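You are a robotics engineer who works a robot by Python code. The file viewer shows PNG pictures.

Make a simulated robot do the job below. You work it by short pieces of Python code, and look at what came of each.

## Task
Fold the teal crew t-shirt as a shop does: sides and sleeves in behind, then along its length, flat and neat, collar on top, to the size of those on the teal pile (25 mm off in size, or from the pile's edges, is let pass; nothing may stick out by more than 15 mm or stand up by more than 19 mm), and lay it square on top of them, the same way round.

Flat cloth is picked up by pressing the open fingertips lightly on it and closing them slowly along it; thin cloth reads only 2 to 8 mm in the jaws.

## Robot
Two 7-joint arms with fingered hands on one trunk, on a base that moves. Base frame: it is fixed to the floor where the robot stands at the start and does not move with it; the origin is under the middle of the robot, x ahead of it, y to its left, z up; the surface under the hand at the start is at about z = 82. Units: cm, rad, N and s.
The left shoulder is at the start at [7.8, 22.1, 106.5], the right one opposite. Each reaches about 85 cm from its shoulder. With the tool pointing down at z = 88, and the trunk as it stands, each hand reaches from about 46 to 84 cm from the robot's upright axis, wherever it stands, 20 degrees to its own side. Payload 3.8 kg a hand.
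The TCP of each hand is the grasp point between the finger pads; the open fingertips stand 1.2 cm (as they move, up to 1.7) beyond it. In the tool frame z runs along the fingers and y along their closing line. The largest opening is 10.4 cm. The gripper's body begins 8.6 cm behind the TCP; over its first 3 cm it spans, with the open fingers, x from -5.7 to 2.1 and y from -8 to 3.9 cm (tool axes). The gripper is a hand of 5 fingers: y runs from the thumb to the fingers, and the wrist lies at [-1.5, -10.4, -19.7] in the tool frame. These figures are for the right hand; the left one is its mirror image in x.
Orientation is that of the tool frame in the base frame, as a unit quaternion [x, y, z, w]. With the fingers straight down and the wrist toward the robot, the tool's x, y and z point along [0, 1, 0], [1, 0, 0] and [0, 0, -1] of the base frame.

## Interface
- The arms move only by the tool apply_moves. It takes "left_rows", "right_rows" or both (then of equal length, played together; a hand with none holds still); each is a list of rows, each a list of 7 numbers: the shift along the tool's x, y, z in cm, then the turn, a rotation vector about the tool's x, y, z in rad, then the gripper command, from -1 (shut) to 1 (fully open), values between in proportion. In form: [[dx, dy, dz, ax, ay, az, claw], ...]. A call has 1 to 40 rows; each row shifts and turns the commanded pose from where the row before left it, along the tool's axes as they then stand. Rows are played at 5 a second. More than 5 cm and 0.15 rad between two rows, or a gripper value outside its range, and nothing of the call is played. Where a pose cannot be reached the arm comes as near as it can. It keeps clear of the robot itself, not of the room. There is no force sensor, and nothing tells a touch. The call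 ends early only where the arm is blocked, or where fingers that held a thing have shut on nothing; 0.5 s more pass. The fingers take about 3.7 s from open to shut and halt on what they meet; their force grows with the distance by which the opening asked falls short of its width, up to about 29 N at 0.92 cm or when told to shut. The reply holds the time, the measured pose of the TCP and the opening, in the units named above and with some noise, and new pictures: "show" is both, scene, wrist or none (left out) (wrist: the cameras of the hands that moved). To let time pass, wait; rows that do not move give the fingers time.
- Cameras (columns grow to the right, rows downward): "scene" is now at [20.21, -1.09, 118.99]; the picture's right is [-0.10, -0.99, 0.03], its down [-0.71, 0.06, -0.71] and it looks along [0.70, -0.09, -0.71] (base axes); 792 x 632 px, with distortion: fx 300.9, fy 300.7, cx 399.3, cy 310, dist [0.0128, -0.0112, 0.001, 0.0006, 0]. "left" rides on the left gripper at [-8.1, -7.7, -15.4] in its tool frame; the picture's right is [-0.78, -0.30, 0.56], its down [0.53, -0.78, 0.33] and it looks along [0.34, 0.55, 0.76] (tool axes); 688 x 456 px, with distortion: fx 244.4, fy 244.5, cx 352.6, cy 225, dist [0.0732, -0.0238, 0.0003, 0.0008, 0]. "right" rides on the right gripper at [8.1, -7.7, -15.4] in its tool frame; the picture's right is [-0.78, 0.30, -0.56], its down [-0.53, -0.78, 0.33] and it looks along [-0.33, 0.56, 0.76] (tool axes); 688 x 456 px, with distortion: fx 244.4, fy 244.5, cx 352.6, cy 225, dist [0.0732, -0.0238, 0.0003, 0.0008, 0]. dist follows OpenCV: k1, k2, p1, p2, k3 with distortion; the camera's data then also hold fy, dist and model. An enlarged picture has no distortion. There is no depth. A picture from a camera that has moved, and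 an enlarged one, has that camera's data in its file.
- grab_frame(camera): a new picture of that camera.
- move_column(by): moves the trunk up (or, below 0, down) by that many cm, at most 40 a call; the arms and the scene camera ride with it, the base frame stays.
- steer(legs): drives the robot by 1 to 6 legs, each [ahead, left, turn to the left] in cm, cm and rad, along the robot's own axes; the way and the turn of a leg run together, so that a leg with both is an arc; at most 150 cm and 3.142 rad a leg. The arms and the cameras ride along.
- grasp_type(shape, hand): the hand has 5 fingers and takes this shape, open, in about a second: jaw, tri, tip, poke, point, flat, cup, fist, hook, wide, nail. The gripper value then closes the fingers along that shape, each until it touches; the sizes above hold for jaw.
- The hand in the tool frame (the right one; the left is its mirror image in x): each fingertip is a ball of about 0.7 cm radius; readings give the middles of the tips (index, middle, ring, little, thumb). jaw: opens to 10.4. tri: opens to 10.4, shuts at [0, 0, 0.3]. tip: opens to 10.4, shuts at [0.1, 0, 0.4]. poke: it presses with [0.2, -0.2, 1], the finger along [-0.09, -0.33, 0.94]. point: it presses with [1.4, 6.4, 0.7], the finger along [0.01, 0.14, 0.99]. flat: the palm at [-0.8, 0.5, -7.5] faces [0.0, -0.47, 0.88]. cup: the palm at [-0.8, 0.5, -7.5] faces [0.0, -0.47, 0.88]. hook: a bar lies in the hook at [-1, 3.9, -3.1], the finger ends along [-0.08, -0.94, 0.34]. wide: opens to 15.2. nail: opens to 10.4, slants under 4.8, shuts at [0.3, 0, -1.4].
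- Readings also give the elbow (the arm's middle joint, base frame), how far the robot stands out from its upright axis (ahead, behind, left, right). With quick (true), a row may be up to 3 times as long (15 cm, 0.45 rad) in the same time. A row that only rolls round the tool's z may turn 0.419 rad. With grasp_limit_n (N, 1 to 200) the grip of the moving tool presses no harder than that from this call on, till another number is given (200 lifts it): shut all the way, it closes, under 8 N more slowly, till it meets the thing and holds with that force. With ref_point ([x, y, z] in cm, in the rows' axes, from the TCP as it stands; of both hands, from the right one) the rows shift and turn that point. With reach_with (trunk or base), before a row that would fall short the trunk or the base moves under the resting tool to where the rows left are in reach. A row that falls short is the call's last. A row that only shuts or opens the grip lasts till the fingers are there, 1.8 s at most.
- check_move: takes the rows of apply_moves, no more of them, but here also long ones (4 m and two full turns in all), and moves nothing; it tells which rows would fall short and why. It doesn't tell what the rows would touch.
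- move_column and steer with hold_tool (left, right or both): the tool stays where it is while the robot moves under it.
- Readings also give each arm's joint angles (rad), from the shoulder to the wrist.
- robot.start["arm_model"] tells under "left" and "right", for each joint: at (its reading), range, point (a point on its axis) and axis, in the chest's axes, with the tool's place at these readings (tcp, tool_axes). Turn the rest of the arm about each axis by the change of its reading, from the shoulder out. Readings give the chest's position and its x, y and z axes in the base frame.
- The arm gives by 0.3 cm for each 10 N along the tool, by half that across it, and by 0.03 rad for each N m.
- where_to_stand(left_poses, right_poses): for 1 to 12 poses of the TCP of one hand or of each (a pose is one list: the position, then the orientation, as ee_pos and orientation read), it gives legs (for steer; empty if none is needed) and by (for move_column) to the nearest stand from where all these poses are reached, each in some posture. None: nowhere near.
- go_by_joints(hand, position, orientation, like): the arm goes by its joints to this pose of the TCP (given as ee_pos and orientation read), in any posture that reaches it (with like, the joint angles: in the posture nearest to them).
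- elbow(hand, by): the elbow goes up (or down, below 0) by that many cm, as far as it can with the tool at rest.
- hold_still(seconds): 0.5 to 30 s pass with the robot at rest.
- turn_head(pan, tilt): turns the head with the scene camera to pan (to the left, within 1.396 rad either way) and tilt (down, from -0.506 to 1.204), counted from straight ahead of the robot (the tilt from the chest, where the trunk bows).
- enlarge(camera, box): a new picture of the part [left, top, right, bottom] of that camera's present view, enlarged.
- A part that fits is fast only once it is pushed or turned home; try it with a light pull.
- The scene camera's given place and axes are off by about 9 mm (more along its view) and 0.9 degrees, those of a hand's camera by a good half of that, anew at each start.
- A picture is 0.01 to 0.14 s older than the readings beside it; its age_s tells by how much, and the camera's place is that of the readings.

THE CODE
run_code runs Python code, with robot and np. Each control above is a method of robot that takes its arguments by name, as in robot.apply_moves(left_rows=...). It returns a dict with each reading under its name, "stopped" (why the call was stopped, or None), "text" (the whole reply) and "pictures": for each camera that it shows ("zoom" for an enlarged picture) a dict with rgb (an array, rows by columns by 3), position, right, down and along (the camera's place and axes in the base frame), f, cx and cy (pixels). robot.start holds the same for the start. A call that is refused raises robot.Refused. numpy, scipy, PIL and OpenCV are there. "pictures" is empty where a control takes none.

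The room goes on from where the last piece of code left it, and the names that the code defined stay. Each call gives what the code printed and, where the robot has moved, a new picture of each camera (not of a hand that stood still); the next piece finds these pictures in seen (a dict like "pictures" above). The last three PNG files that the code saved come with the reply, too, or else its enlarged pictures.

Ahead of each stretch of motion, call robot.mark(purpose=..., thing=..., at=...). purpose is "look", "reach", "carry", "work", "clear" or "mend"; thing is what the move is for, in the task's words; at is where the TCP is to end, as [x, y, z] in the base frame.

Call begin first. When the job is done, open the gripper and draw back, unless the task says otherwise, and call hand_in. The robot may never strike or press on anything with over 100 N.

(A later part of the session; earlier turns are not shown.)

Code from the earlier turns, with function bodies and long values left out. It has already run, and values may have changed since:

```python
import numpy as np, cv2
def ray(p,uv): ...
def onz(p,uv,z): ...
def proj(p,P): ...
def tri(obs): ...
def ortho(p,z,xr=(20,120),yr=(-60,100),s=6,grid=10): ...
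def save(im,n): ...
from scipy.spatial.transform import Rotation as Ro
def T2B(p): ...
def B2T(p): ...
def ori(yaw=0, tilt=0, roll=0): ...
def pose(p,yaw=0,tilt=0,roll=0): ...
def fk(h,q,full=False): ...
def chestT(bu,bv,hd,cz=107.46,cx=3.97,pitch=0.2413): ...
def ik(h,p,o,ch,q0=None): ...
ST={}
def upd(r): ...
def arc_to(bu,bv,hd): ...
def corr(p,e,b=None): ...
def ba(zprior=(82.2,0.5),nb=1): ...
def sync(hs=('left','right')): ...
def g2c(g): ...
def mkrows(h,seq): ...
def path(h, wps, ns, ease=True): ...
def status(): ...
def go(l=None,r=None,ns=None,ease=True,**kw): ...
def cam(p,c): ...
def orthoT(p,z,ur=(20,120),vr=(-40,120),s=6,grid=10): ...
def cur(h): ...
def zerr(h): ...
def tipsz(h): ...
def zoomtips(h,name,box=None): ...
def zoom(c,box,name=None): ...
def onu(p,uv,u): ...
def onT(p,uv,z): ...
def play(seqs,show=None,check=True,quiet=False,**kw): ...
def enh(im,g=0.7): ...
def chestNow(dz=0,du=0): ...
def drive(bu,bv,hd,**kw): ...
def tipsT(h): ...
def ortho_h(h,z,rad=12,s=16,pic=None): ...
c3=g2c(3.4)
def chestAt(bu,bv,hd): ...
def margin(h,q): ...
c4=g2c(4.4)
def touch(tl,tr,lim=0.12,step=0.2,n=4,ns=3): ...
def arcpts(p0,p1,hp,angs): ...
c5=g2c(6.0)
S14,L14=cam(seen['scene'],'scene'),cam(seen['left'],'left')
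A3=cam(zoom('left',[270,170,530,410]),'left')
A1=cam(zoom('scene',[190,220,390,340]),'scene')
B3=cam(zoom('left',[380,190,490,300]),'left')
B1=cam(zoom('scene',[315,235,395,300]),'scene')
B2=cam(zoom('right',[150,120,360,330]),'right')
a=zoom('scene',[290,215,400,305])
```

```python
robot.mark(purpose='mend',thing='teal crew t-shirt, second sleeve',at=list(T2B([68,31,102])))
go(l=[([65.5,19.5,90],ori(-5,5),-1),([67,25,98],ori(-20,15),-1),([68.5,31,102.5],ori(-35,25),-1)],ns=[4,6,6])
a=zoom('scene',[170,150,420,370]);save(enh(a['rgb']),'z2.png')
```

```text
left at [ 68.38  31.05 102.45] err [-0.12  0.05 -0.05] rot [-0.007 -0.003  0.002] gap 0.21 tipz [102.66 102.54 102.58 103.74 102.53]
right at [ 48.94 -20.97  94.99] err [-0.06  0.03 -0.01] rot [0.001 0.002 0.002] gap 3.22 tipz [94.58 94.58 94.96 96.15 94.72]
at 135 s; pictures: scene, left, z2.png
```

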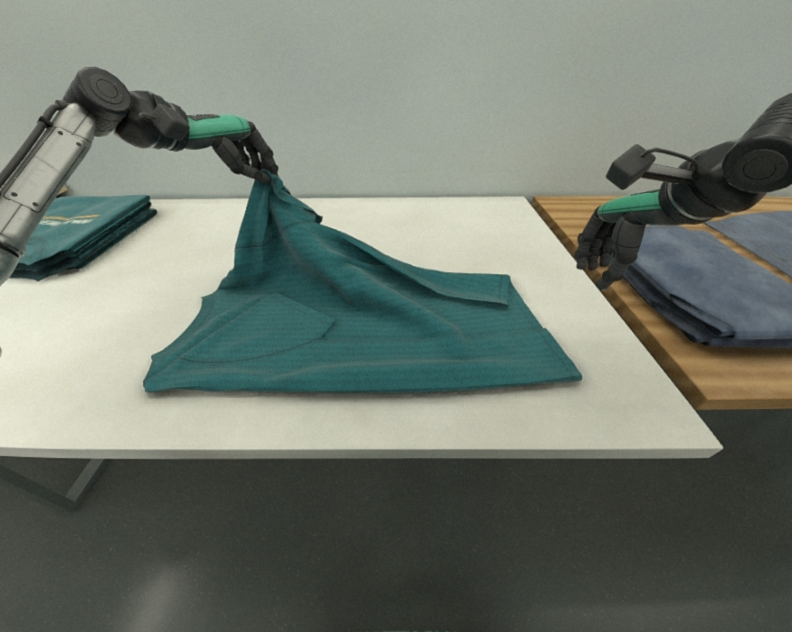

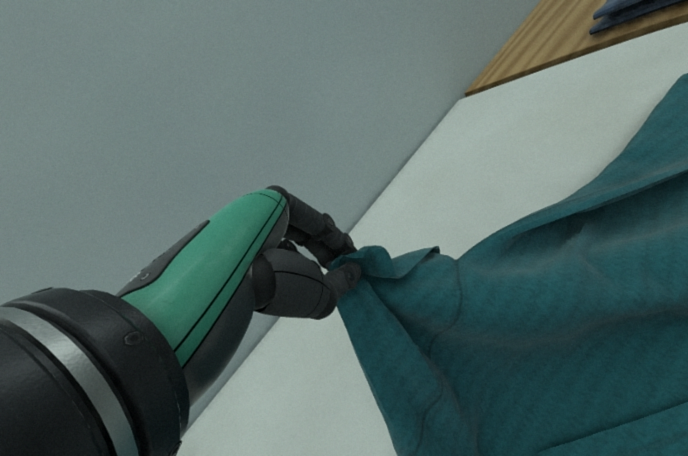

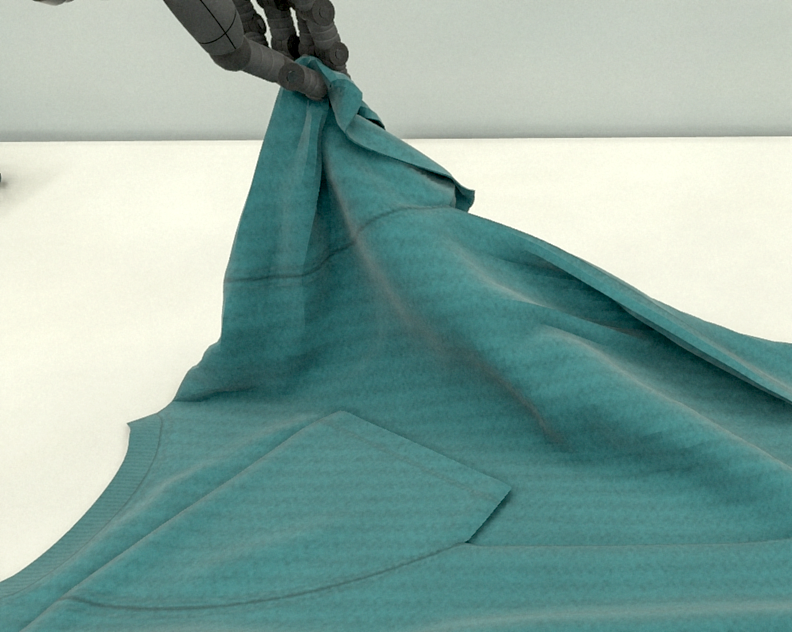

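```python
robot.mark(purpose='mend',thing='teal crew t-shirt, hem corner',at=list(T2B([57,-13,84])))
r=drive(0,7.3,0,hold_tool='left');sync()
go(r=[([57,-15.5,90],ori(),c4)],ns=[4])
```

```text
base [-0.36  7.06] -0.17 None
left at [ 68.29  30.89 102.47] err [-0.21 -0.11 -0.03] rot [-0.006 -0.003 -0.   ] gap 0.18 tipz [102.68 102.57 102.6  103.76 102.55]
right at [ 56.84 -21.15  95.02] err [0.18 0.38 0.02] rot [0.001 0.002 0.004] gap 3.22 tipz [94.61 94.61 94.99 96.18 94.75]
left at [ 68.34  30.87 102.44] err [ 0.05 -0.02 -0.03] rot [0. 0. 0.] gap 0.18 tipz [102.65 102.54 102.57 103.73 102.52]
right at [ 57.06 -15.49  89.94] err [ 0.06  0.01 -0.06] rot [-0.001  0.003 -0.001] gap 4.28 tipz [89.47 89.46 89.84 91.13 89.62]
at 139 s; pictures: scene, right
```

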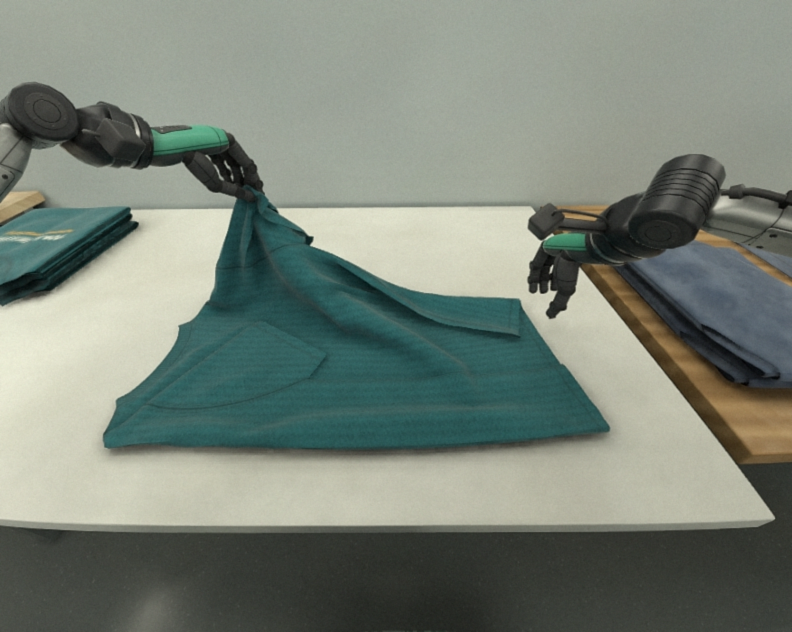

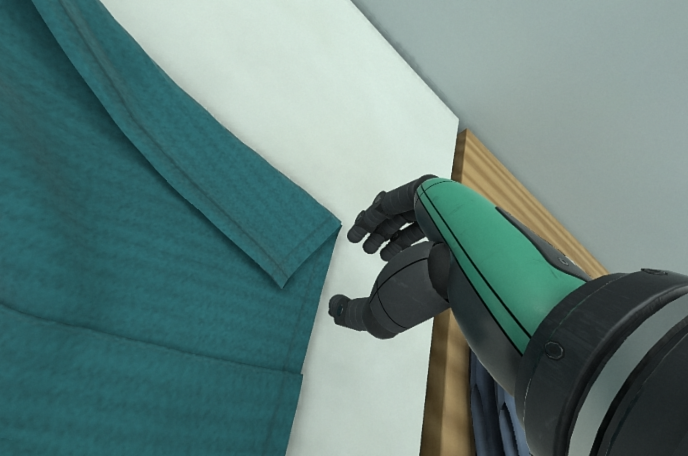

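```python
S15,R15=cam(seen['scene'],'scene'),cam(seen['right'],'right')
A2=cam(zoom('right',[200,160,380,330]),'right');save(enh(A2['rgb']),'z1.png')
A1=cam(zoom('scene',[450,280,560,360]),'scene');save(enh(A1['rgb']),'z2.png')
for n,o in {'flapcorner':[(S15,(519,335)),(R15,(282,289))],'foldcorner':[(S15,(520,299)),(R15,(341,224))],'flap1':[(S15,(563,364)),(R15,(302,374))]}.items():
    X,e=tri(o);print(n,B2T(X).round(1),e)
save(np.vstack([orthoT(S15,82.5,(30,85),(-30,60),9,5),orthoT(R15,82.5,(30,85),(-30,60),9,5)]),'o1.png')
```

```text
flapcorner [ 54.8 -12.5  83.5] [np.float64(0.08), np.float64(0.08)]
foldcorner [ 63.8 -15.3  83.8] [np.float64(0.06), np.float64(0.06)]
flap1 [ 49.6 -17.9  82.4] [np.float64(0.08), np.float64(0.08)]
at 139 s; pictures: z1.png, z2.png, o1.png
```

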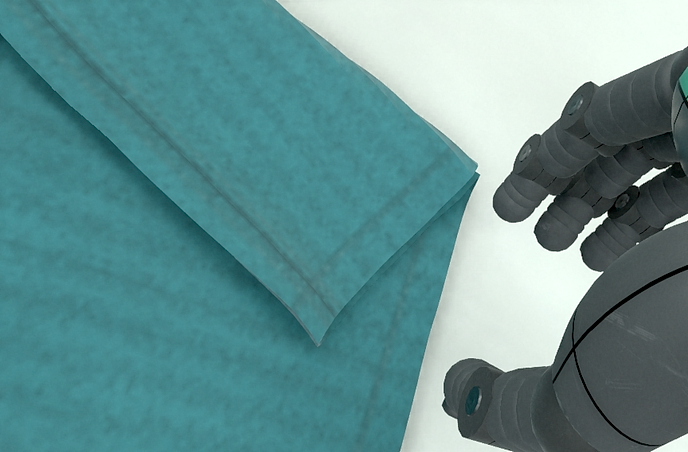

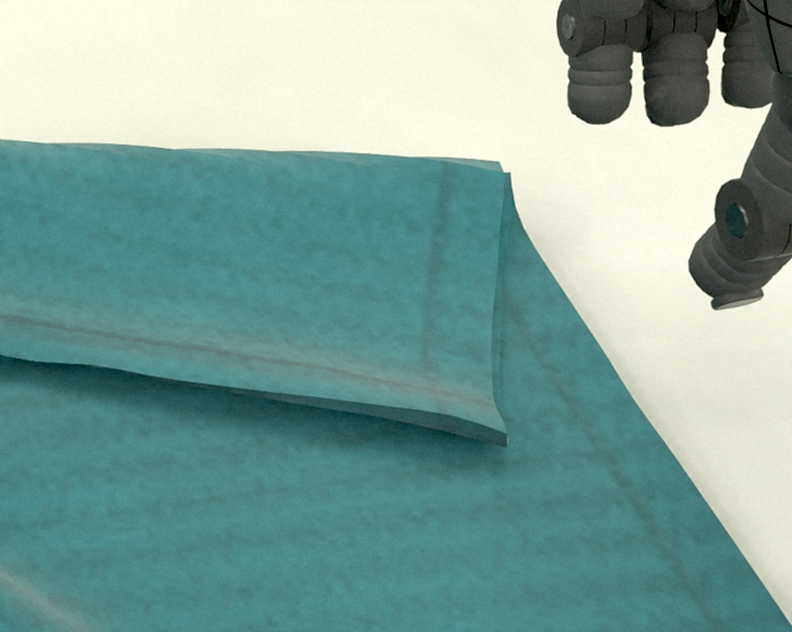

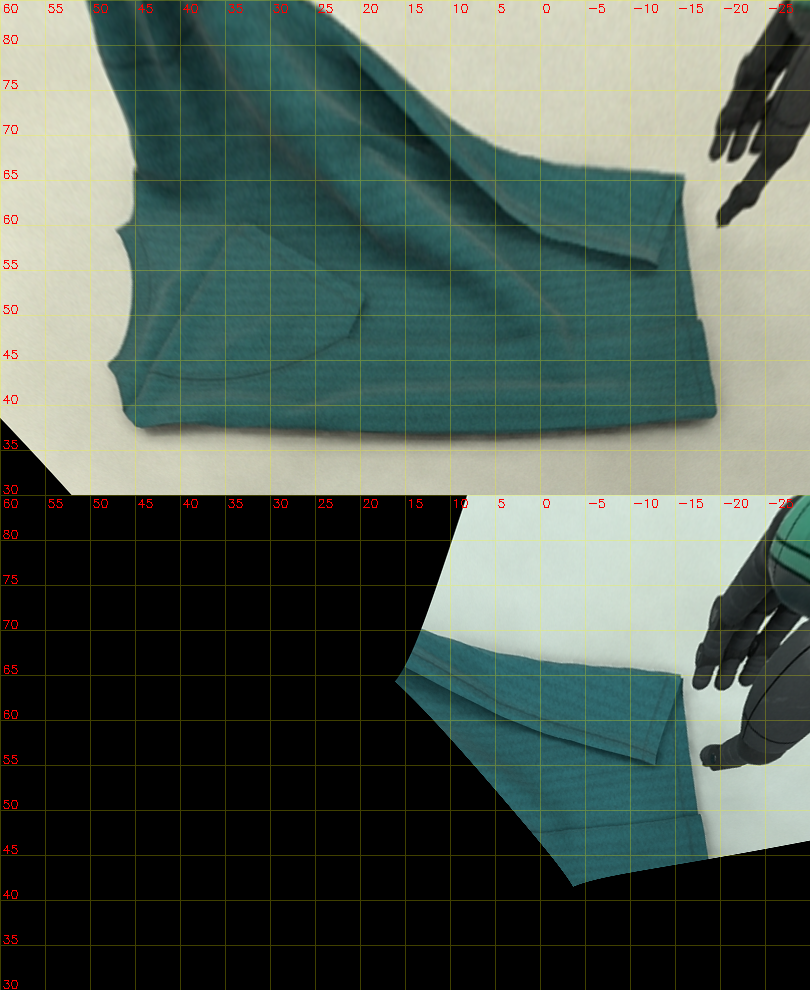

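```python
go(r=[([56.2,-10.8,86.5],ori(-8),c4),([56,-10.3,83.85],ori(-8),c4)],ns=[4,3])
go(r=[([56.8,-10.4,83.8],ori(-8),-1)],ns=[9],ease=False)
go(r=[([57.5,-11.5,87],ori(-8),-1)],ns=[4])
print(ST['right_fingertips'])
a=zoomtips('right',None);save(enh(a['rgb']),'z1.png');a=zoom('scene',[440,260,580,370]);save(enh(a['rgb']),'z2.png')
```

```text
left at [ 68.35  30.9  102.43] err [ 0.06  0.   -0.04] rot [0. 0. 0.] gap 0.18 tipz [102.64 102.53 102.56 103.72 102.51]
right at [ 56.06 -10.27  83.83] err [ 0.06  0.03 -0.02] rot [0.001 0.004 0.003] gap 4.28 tipz [83.36 83.35 83.73 85.01 83.51]
left at [ 68.35  30.9  102.43] err [ 0.06  0.   -0.04] rot [0. 0. 0.] gap 0.18 tipz [102.61 102.53 102.56 103.72 102.51]
right at [ 56.83 -10.45  83.76] err [ 0.03 -0.05 -0.04] rot [0.001 0.004 0.003] gap 0.71 tipz [83.29 83.53 83.75 84.98 83.94]
left at [ 68.35  30.91 102.43] err [ 0.06  0.01 -0.04] rot [0. 0. 0.] gap 0.18 tipz [102.61 102.53 102.56 103.72 102.51]
right at [ 57.52 -11.55  86.97] err [ 0.02 -0.05 -0.03] rot [0.001 0.004 0.003] gap 0.3 tipz [86.68 86.55 87.   88.16 87.11]
[[1.31, 0.89, 0.29], [-1.16, 1.08, 0.41], [-2.69, 0.48, -0.03], [-4.3, 0.75, -1.19], [0.1, 0.62, -0.14]]
at 145 s; pictures: scene, right, z1.png, z2.png
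```

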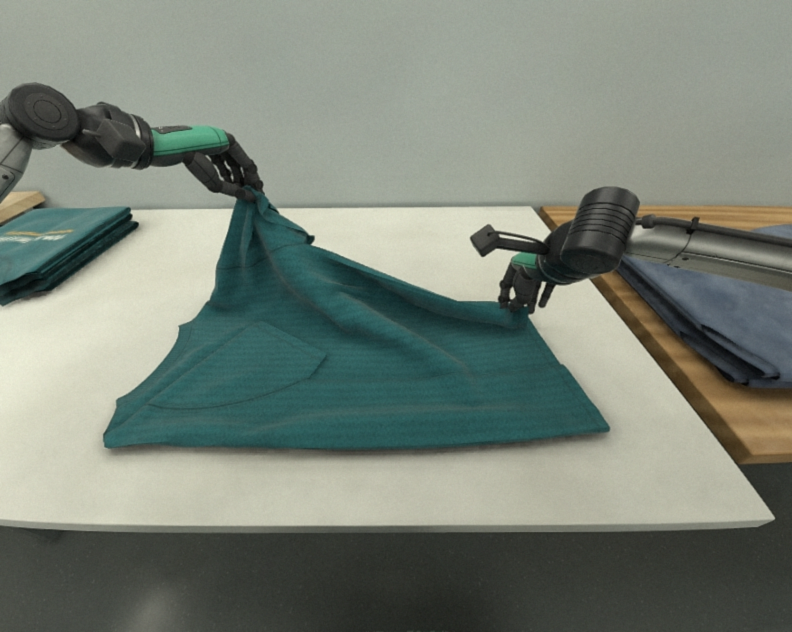

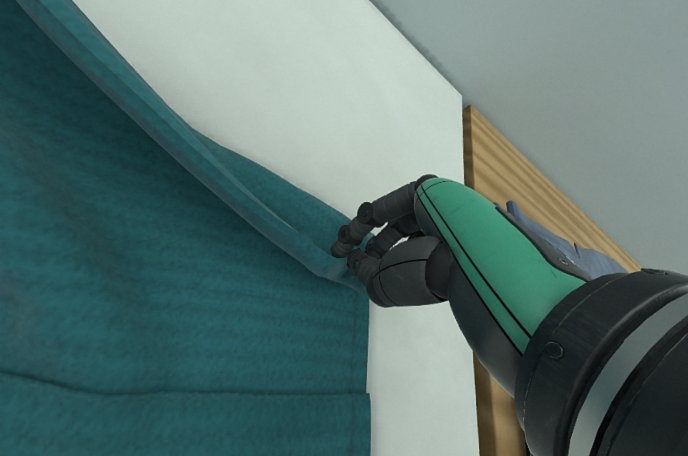

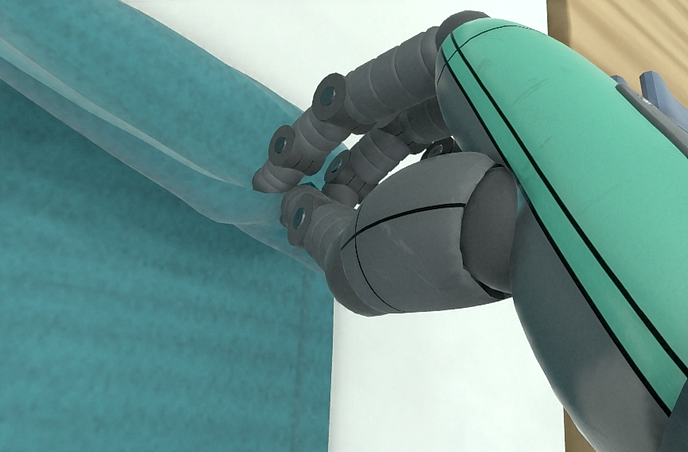

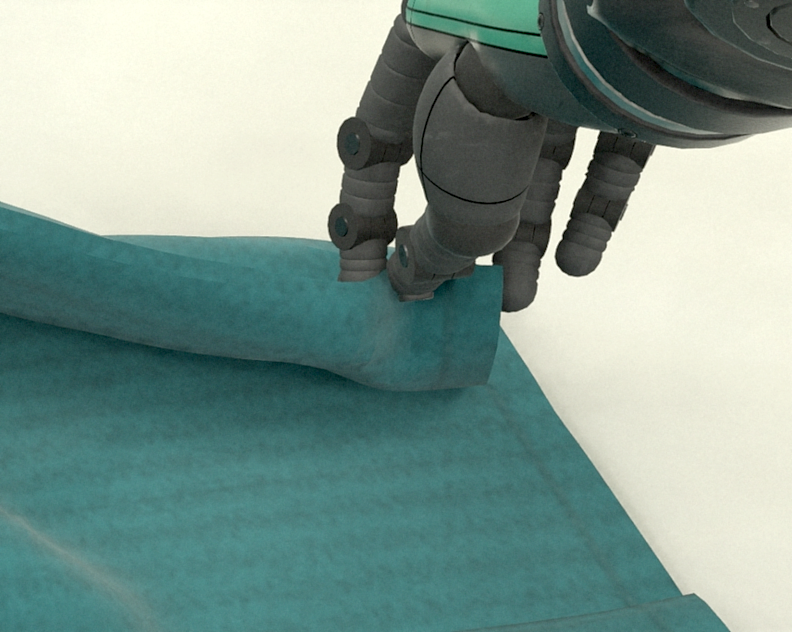

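```python
robot.mark(purpose='mend',thing='teal crew t-shirt, stretch second side',at=list(T2B([82,31.3,94])))
go(l=[([73,31,100.5],ori(-30,27),-1),([78.5,31.2,97],ori(-25,30),-1),([82.5,31.3,92.5],ori(-20,33),-1)],
   r=[([62,-15,89.5],ori(-4),-1),([67,-17,89],ori(0),-1),([70,-17.8,86.5],ori(0),-1)],ns=[5,5,5])
a=zoom('scene',[90,190,640,460]);save(enh(a['rgb']),'z2.png')
```

```text
left at [82.52 31.27 92.34] err [ 0.02 -0.03 -0.16] rot [ 0.004 -0.002  0.004] gap 0.18 tipz [92.69 92.53 92.52 93.64 92.42]
right at [ 70.01 -17.76  86.46] err [ 0.01  0.04 -0.04] rot [ 0.007  0.003 -0.003] gap 0.18 tipz [86.05 85.85 86.46 87.64 86.87]
at 149 s; pictures: scene, right, left, z2.png
```

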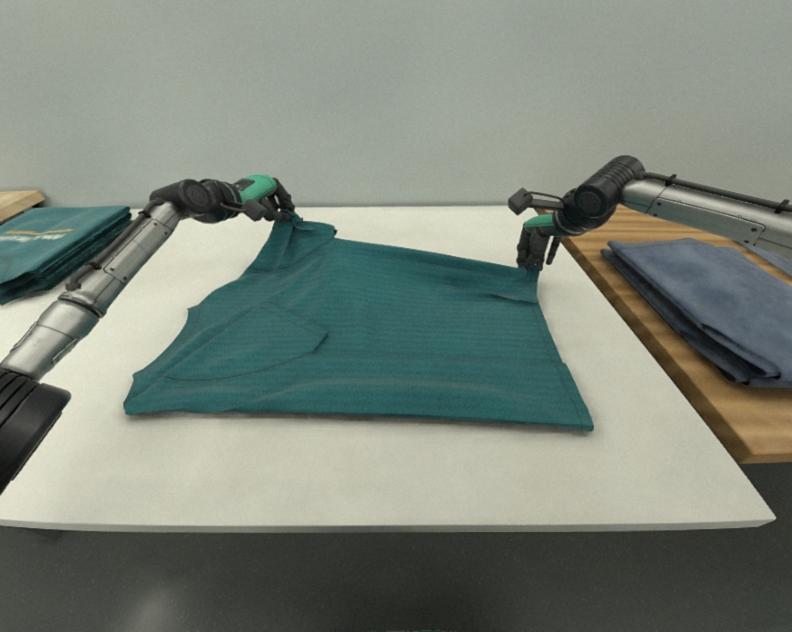

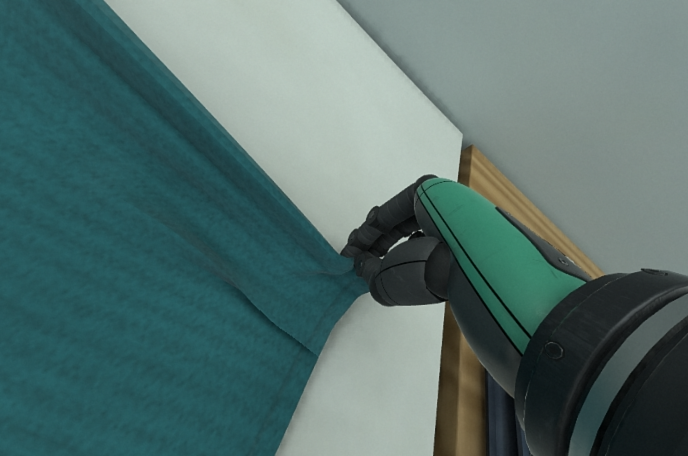

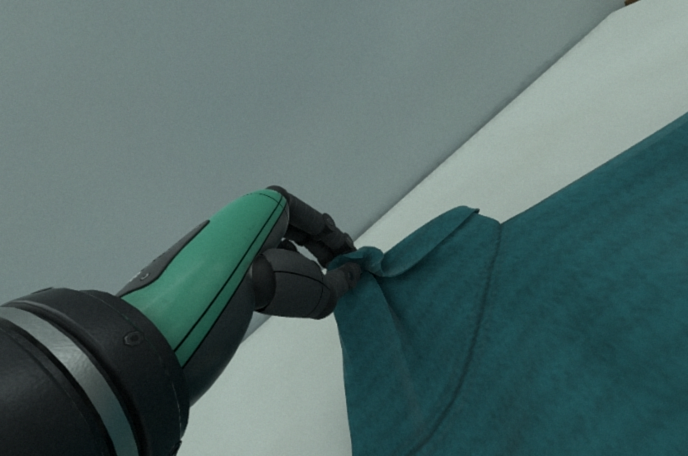

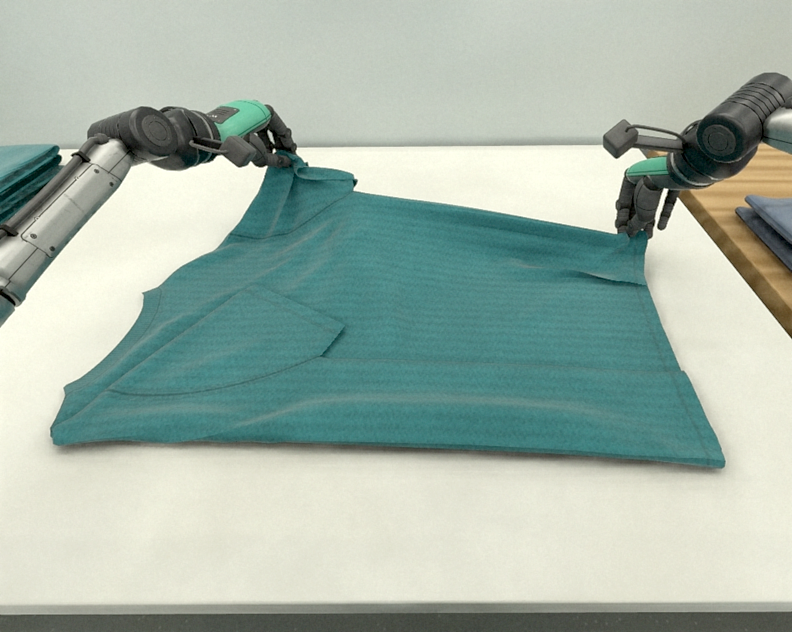

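```python
S16,L16,R16=cam(seen['scene'],'scene'),cam(seen['left'],'left'),cam(seen['right'],'right')
save(orthoT(S16,82.5,(30,95),(-30,60),10,5),'o1.png')
A3=cam(zoom('left',[310,170,540,340]),'left');save(enh(A3['rgb']),'z1.png')
A1=cam(zoom('scene',[230,190,360,290]),'scene');save(enh(A1['rgb']),'z2.png')
print(onT(S16,[(125,413),(200,412),(300,415),(400,418),(500,424),(594,431)],83).round(1),onT(S16,[(132,375),(187,309)],82.1).round(1))
X,e=tri([(S16,(336,238)),(L16,(500,223))]);print('pit',B2T(X).round(1),e)
X,e=tri([(S16,(337,231)),(L16,(478,210))]);print('corner',B2T(X).round(1),e)
print(ST['left_fingertips'],ST['right_fingertips'])
```

```text
[[ 41.9  44.7  83. ]
 [ 41.9  34.6  83. ]
 [ 41.2  21.   83. ]
 [ 40.5   7.7  83. ]
 [ 39.5  -5.2  83. ]
 [ 38.4 -16.9  83. ]] [[48.9 48.7 82.1]
 [64.1 48.  82.1]]
pit [79.6 20.8 88.6] [np.float64(0.23), np.float64(0.23)]
corner [81.3 20.7 89.4] [np.float64(0.22), np.float64(0.22)]
[[-0.6, 1.52, 0.57], [1.01, 0.61, 0.18], [2.76, 0.23, -0.05], [4.32, 0.51, -1.2], [-0.26, 0.08, -0.05]] [[0.55, 0.89, 0.41], [-1.28, 1.47, 0.6], [-2.74, 0.45, -0.02], [-4.32, 0.63, -1.21], [-0.49, 0.97, -0.42]]
at 149 s; pictures: o1.png, z1.png, z2.png
```

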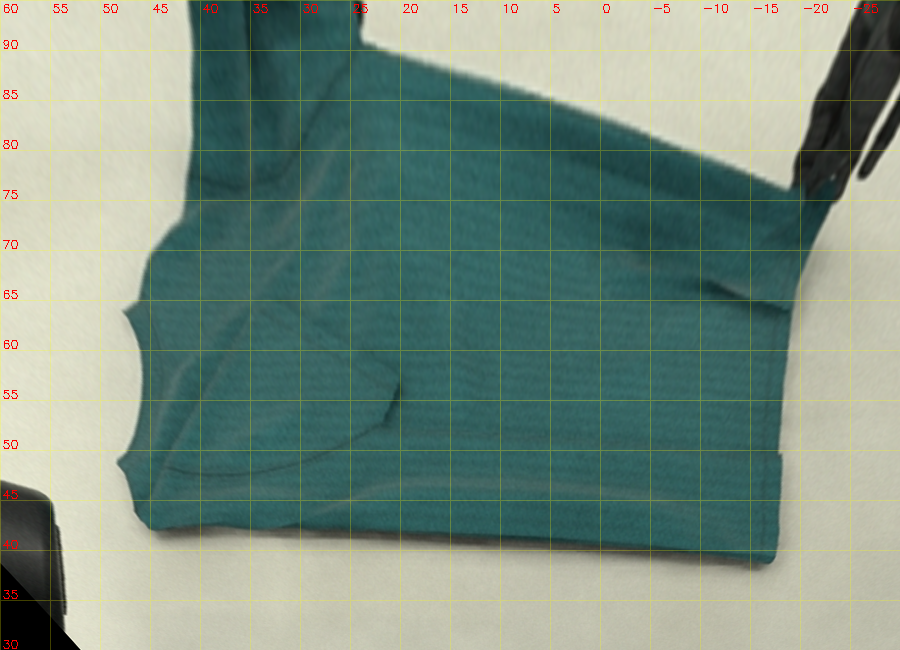

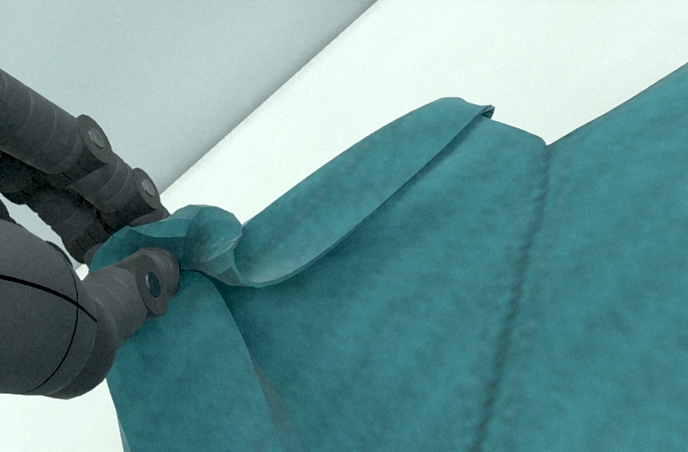

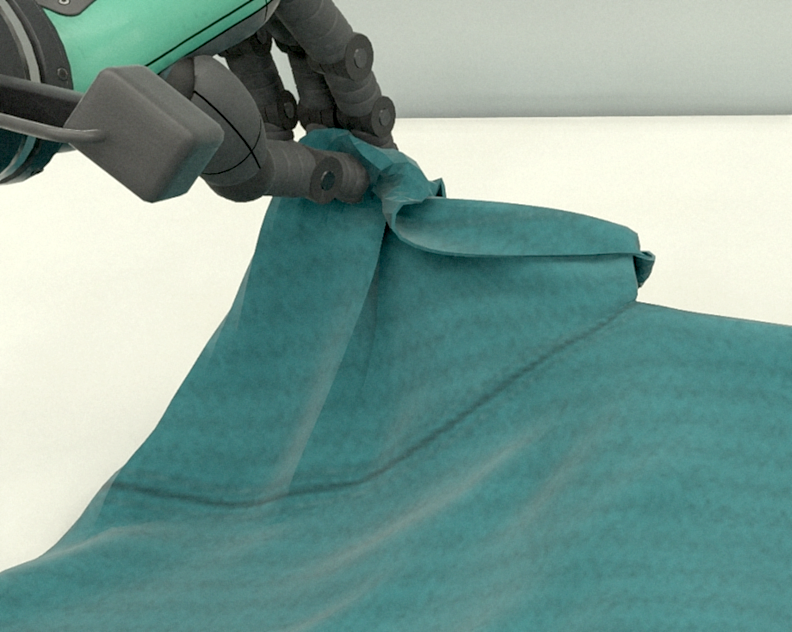

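```python
robot.mark(purpose='work',thing='teal crew t-shirt, fold second side and sleeve onto the back',at=list(T2B([51,35.5,85])))
go(l=[([76,33,96.5],ori(-28,28),-1),([67,34.5,98],ori(-38,20),-1),([58,35.3,95],ori(-48,12),-1),([53,35.5,89],ori(-55,8),-1)],
   r=[([68,-16.8,88.8],ori(0,0),-1),([64,-15.9,90],ori(0,5),-1),([59.7,-15.3,88.5],ori(0,10),-1),([57.3,-15.2,86],ori(0,14),-1)],ns=[5,5,5,5])
a=zoom('scene',[90,190,640,460]);save(enh(a['rgb']),'z2.png')
```

```text
left at [53.04 35.53 88.92] err [ 0.04  0.03 -0.08] rot [-0.002 -0.008  0.006] gap 0.16 tipz [88.66 88.93 88.97 90.21 89.  ]
right at [ 57.28 -15.19  85.9 ] err [-0.02  0.01 -0.1 ] rot [ 0.002  0.002 -0.   ] gap 0.21 tipz [85.83 85.67 86.02 87.22 86.54]
at 154 s; pictures: scene, right, left, z2.png
```

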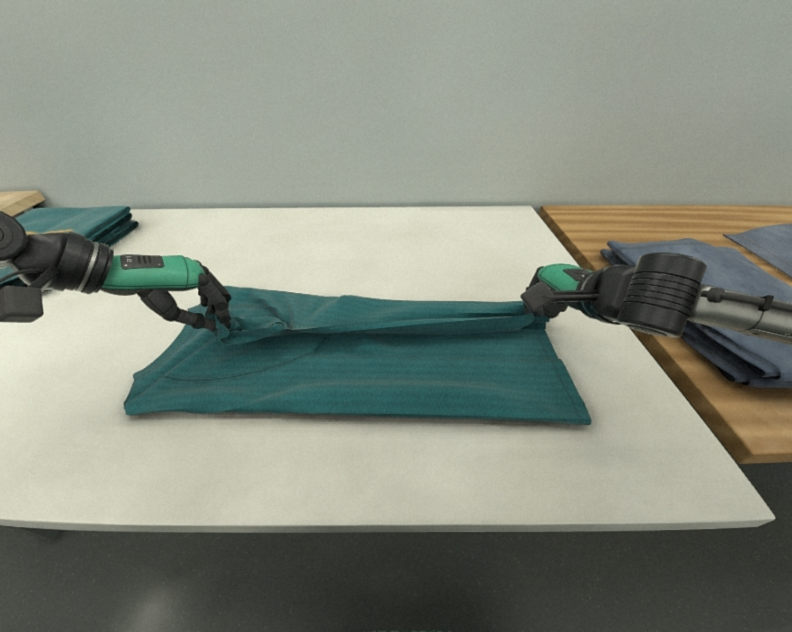

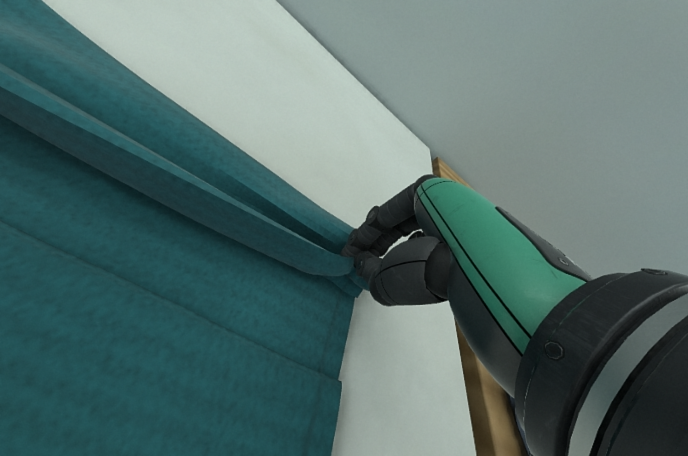

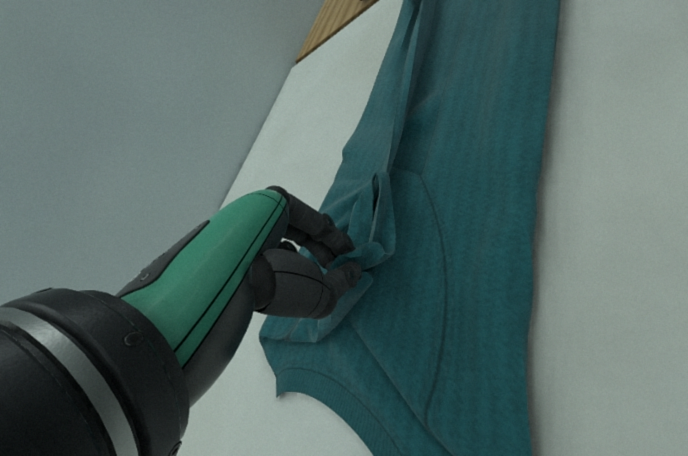

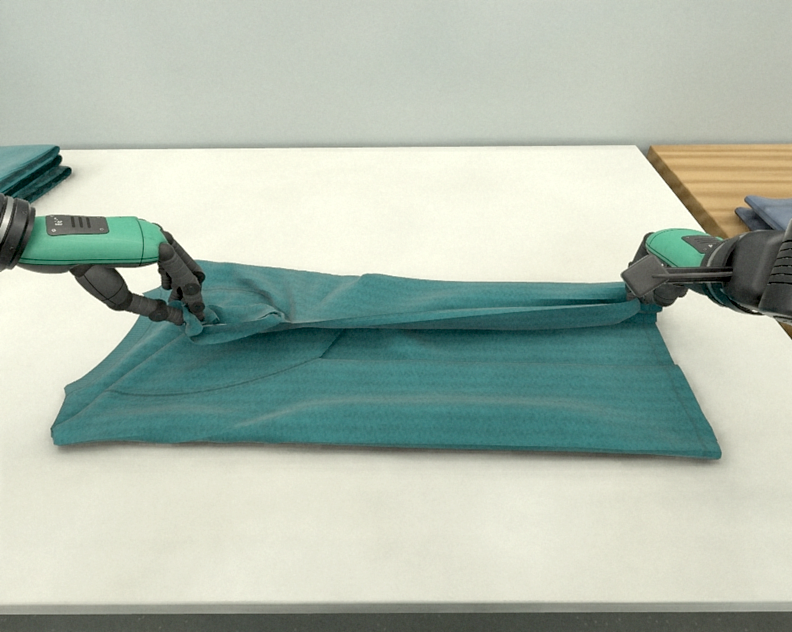

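```python
S17,L17,R17=cam(seen['scene'],'scene'),cam(seen['left'],'left'),cam(seen['right'],'right')
save(np.vstack([orthoT(S17,83,(35,75),(-30,60),10,5),orthoT(L17,83,(35,75),(-30,60),10,5),orthoT(R17,83,(35,75),(-30,60),10,5)]),'o1.png')
A3=cam(zoom('left',[240,110,480,400]),'left');save(enh(A3['rgb']),'z1.png')
A1=cam(zoom('scene',[180,265,360,385]),'scene');save(enh(A1['rgb']),'z2.png')
```

```text
at 154 s; pictures: o1.png, z1.png, z2.png
```

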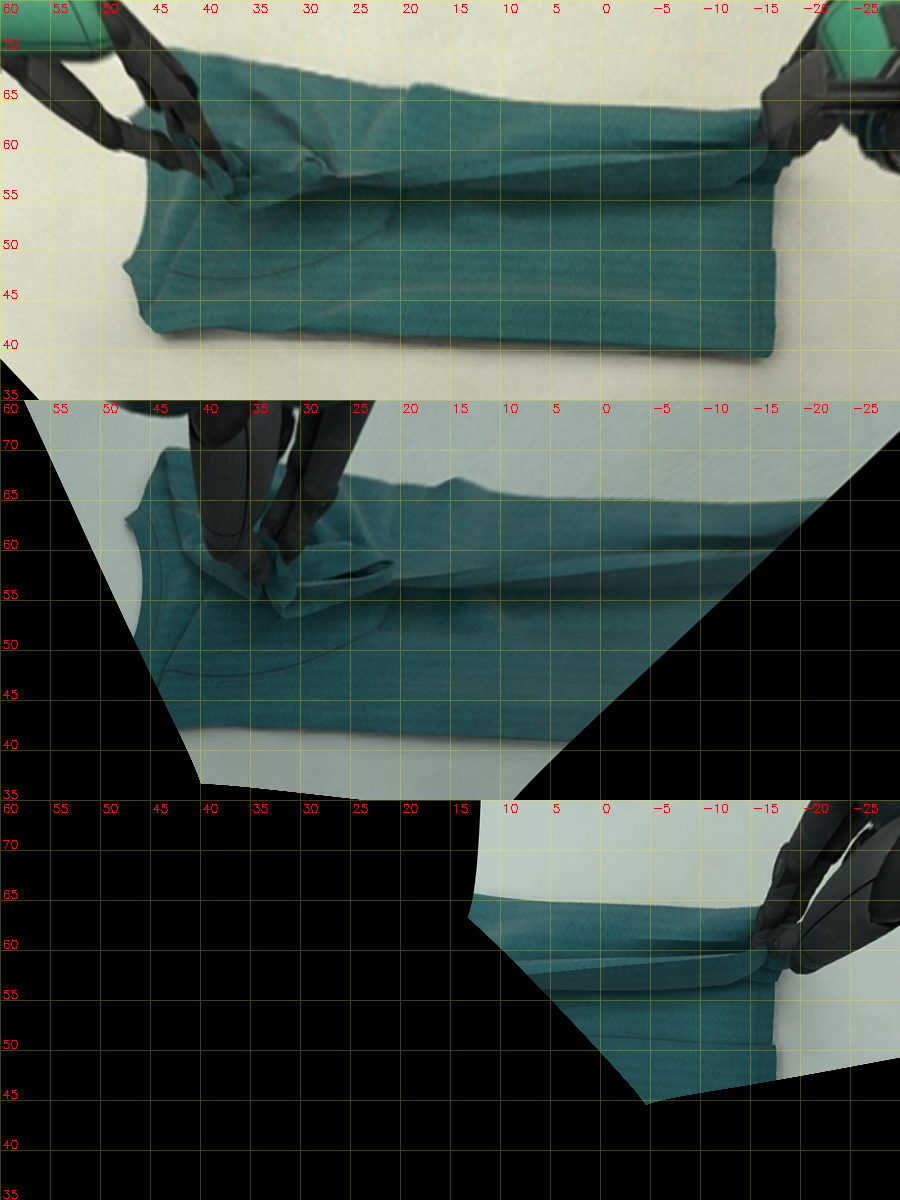

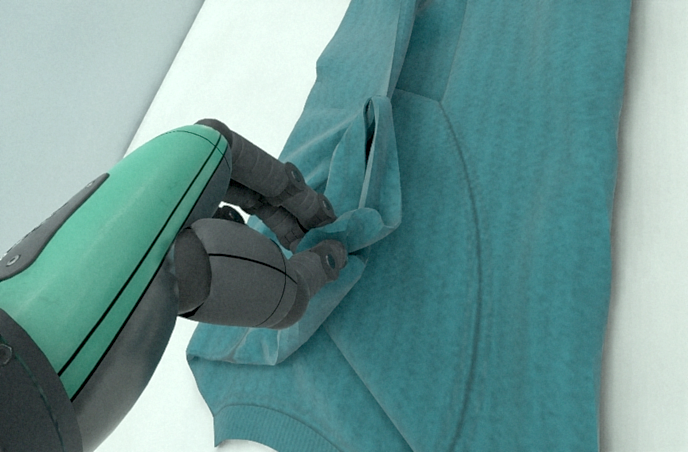

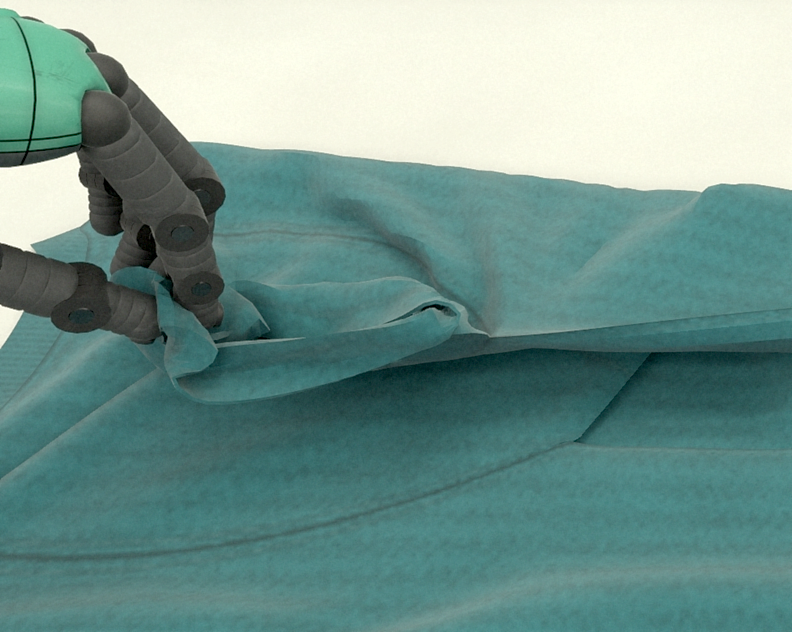

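```python
go(l=[([54.5,33,91],ori(-55,8),-1),([53,31,89],ori(-55,8),-1)],r=[([62,-15.2,88],ori(0,10),-1),([61.3,-15.2,86],ori(0,14),-1)],ns=[5,4])
def views(z=83,ur=(35,75),vr=(-30,60),hs=('scene','left','right')):
    P={h:cam(robot.grab_frame(camera=h)['pictures'][h],h) for h in hs}
    return P,np.vstack([orthoT(P[h],z,ur,vr,10,5) for h in hs])
P,im=views();save(im,'o1.png')
A3=cam(zoom('left',[240,110,480,400]),'left');save(enh(A3['rgb']),'z1.png')
A1=cam(zoom('scene',[180,255,380,385]),'scene');save(enh(A1['rgb']),'z2.png')
```

```text
left at [52.98 31.06 88.88] err [-0.02  0.06 -0.12] rot [ 0.002 -0.002  0.001] gap 0.16 tipz [88.61 88.89 88.92 90.15 88.96]
right at [ 61.19 -15.2   85.93] err [-0.11  0.   -0.07] rot [0.003 0.003 0.003] gap 0.21 tipz [85.86 85.69 86.05 87.24 86.57]
at 157 s; pictures: scene, right, left, o1.png, z1.png, z2.png
```

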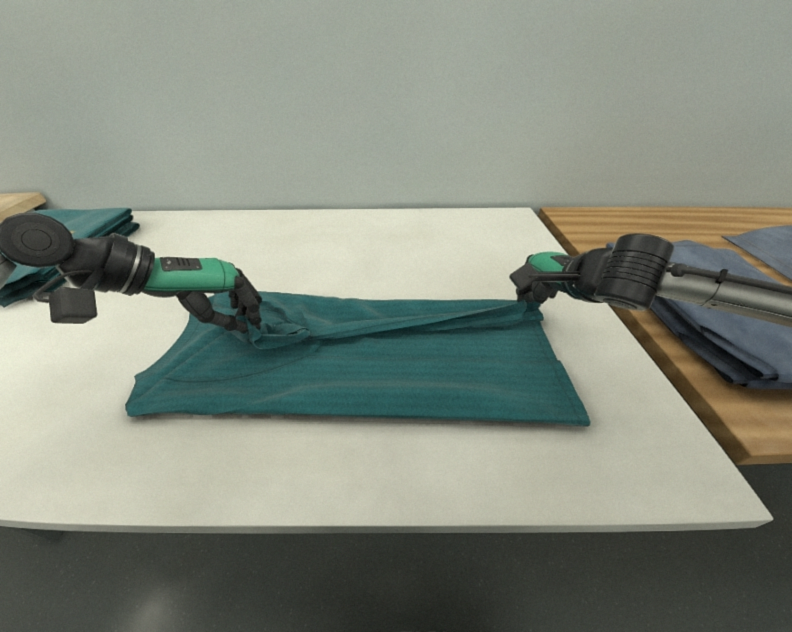

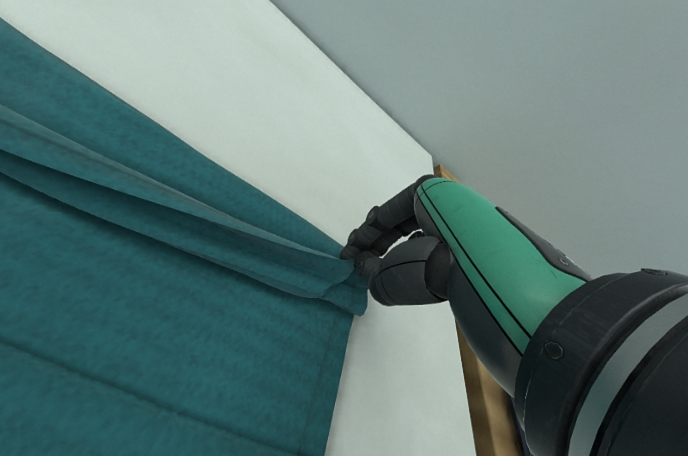

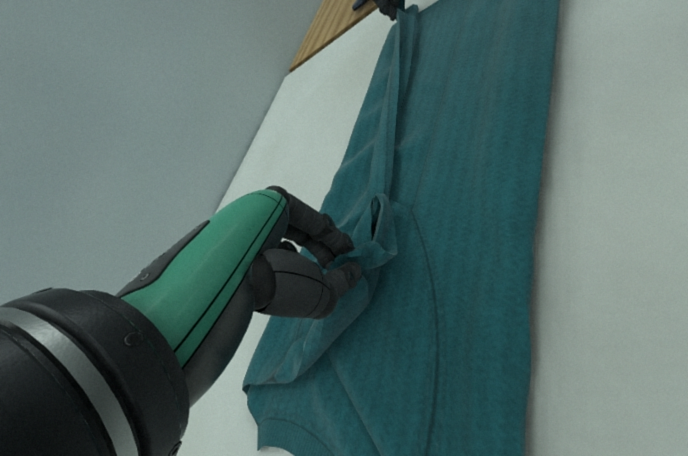

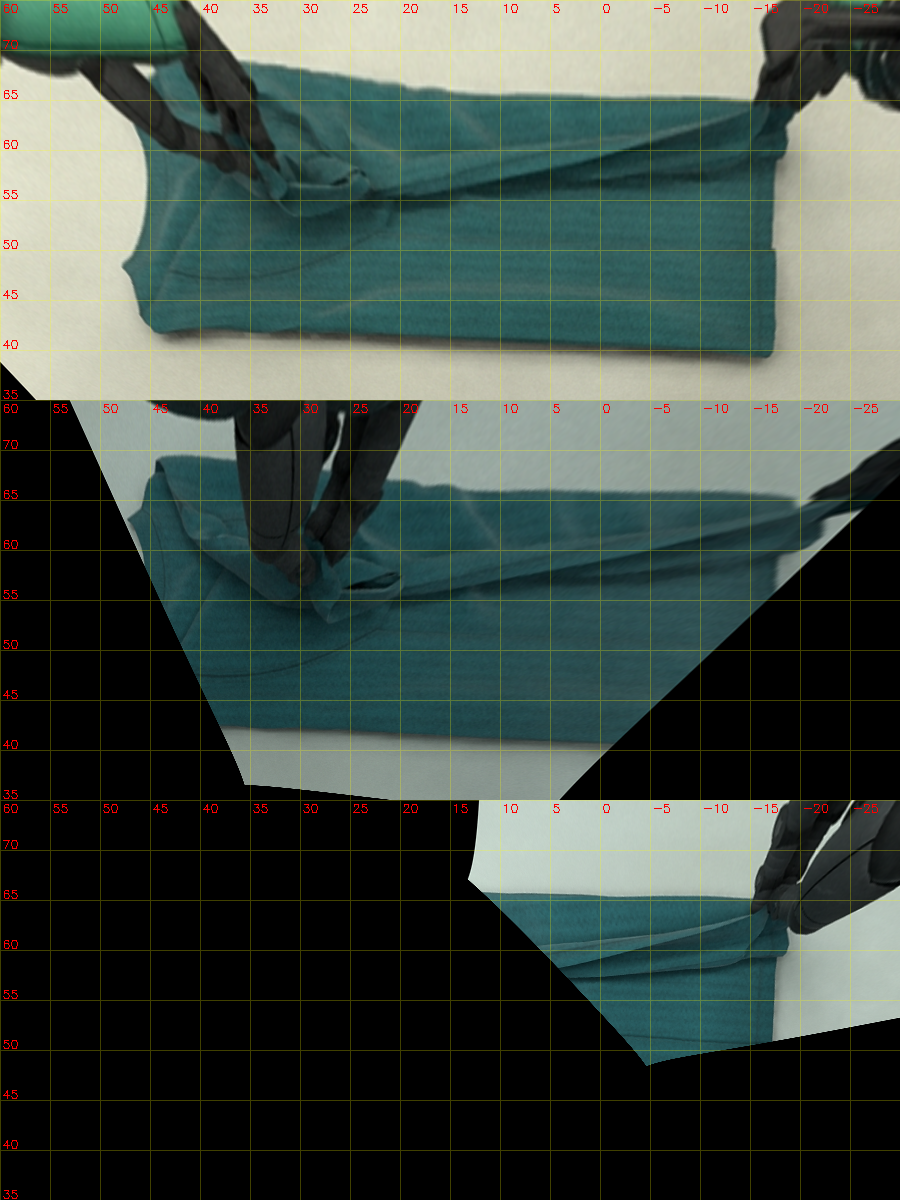

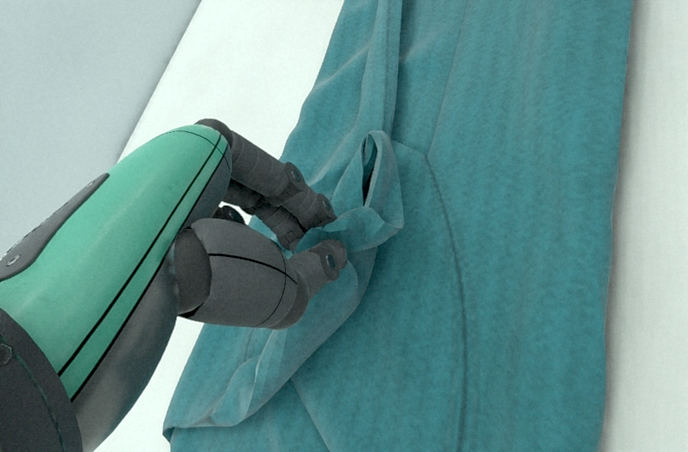

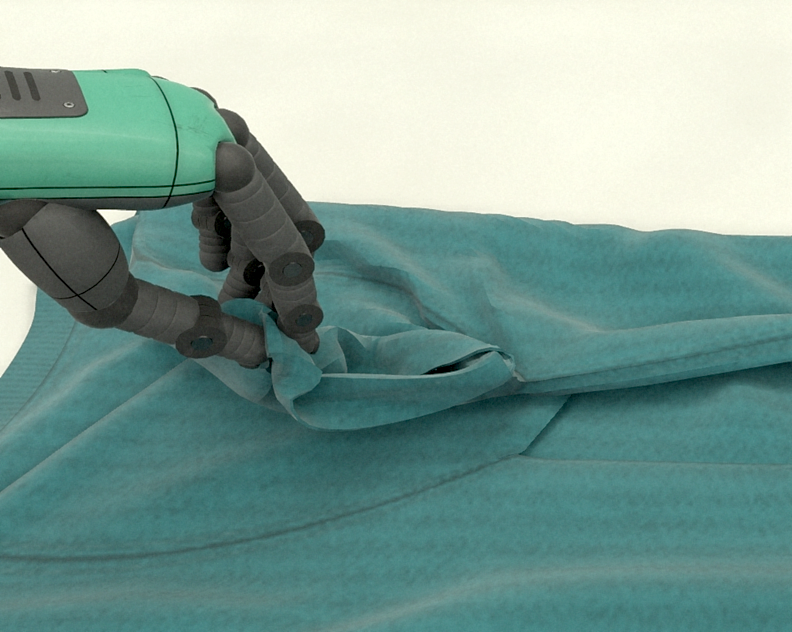

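```python
def oriv(yaw,tv): return Ro.from_rotvec(T2B([0,-np.radians(tv),0]))*ori(yaw,0)
go(l=[([51,31.3,85.9],oriv(-40,32),-1)],r=[([56.2,-15.6,84.7],ori(0,26),-1)],ns=[7])
robot.mark(purpose='clear',thing='teal crew t-shirt',at=list(T2B([52,30,94])))
go(l=[([51,31.3,86.3],oriv(-40,24),c4),([51.5,31.3,90],oriv(-30,15),c4),([54,29,94],ori(0,0),c3)],
   r=[([55,-15.6,84.5],ori(0,8),c3),([50.5,-15.4,84.3],ori(0,0),c3),([50,-17,93],ori(0,0),c3)],ns=[7,4,6],ease=False)
P,im=views();save(im,'o1.png')
A3=cam(zoom('left',[280,170,540,420]),'left');save(enh(A3['rgb']),'z1.png')
A1=cam(zoom('scene',[180,275,380,405]),'scene');save(enh(A1['rgb']),'z2.png')
```

```text
left at [50.98 31.35 85.75] err [-0.02  0.05 -0.15] rot [-0.002  0.002 -0.001] gap 0.16 tipz [85.78 86.24 86.79 88.44 85.76]
right at [ 56.08 -15.55  84.64] err [-0.12  0.05 -0.06] rot [-0.  0. -0.] gap 0.21 tipz [84.75 84.75 84.86 86.   85.44]
left at [53.98 29.01 93.82] err [-0.02  0.01 -0.18] rot [ 0.002  0.003 -0.001] gap 3.38 tipz [93.43 93.4  93.79 95.03 93.54]
right at [ 49.97 -17.03  92.97] err [-0.03 -0.03 -0.03] rot [ 0.004  0.002 -0.001] gap 3.22 tipz [92.58 92.56 92.91 94.14 92.75]
at 163 s; pictures: scene, right, left, o1.png, z1.png, z2.png
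```

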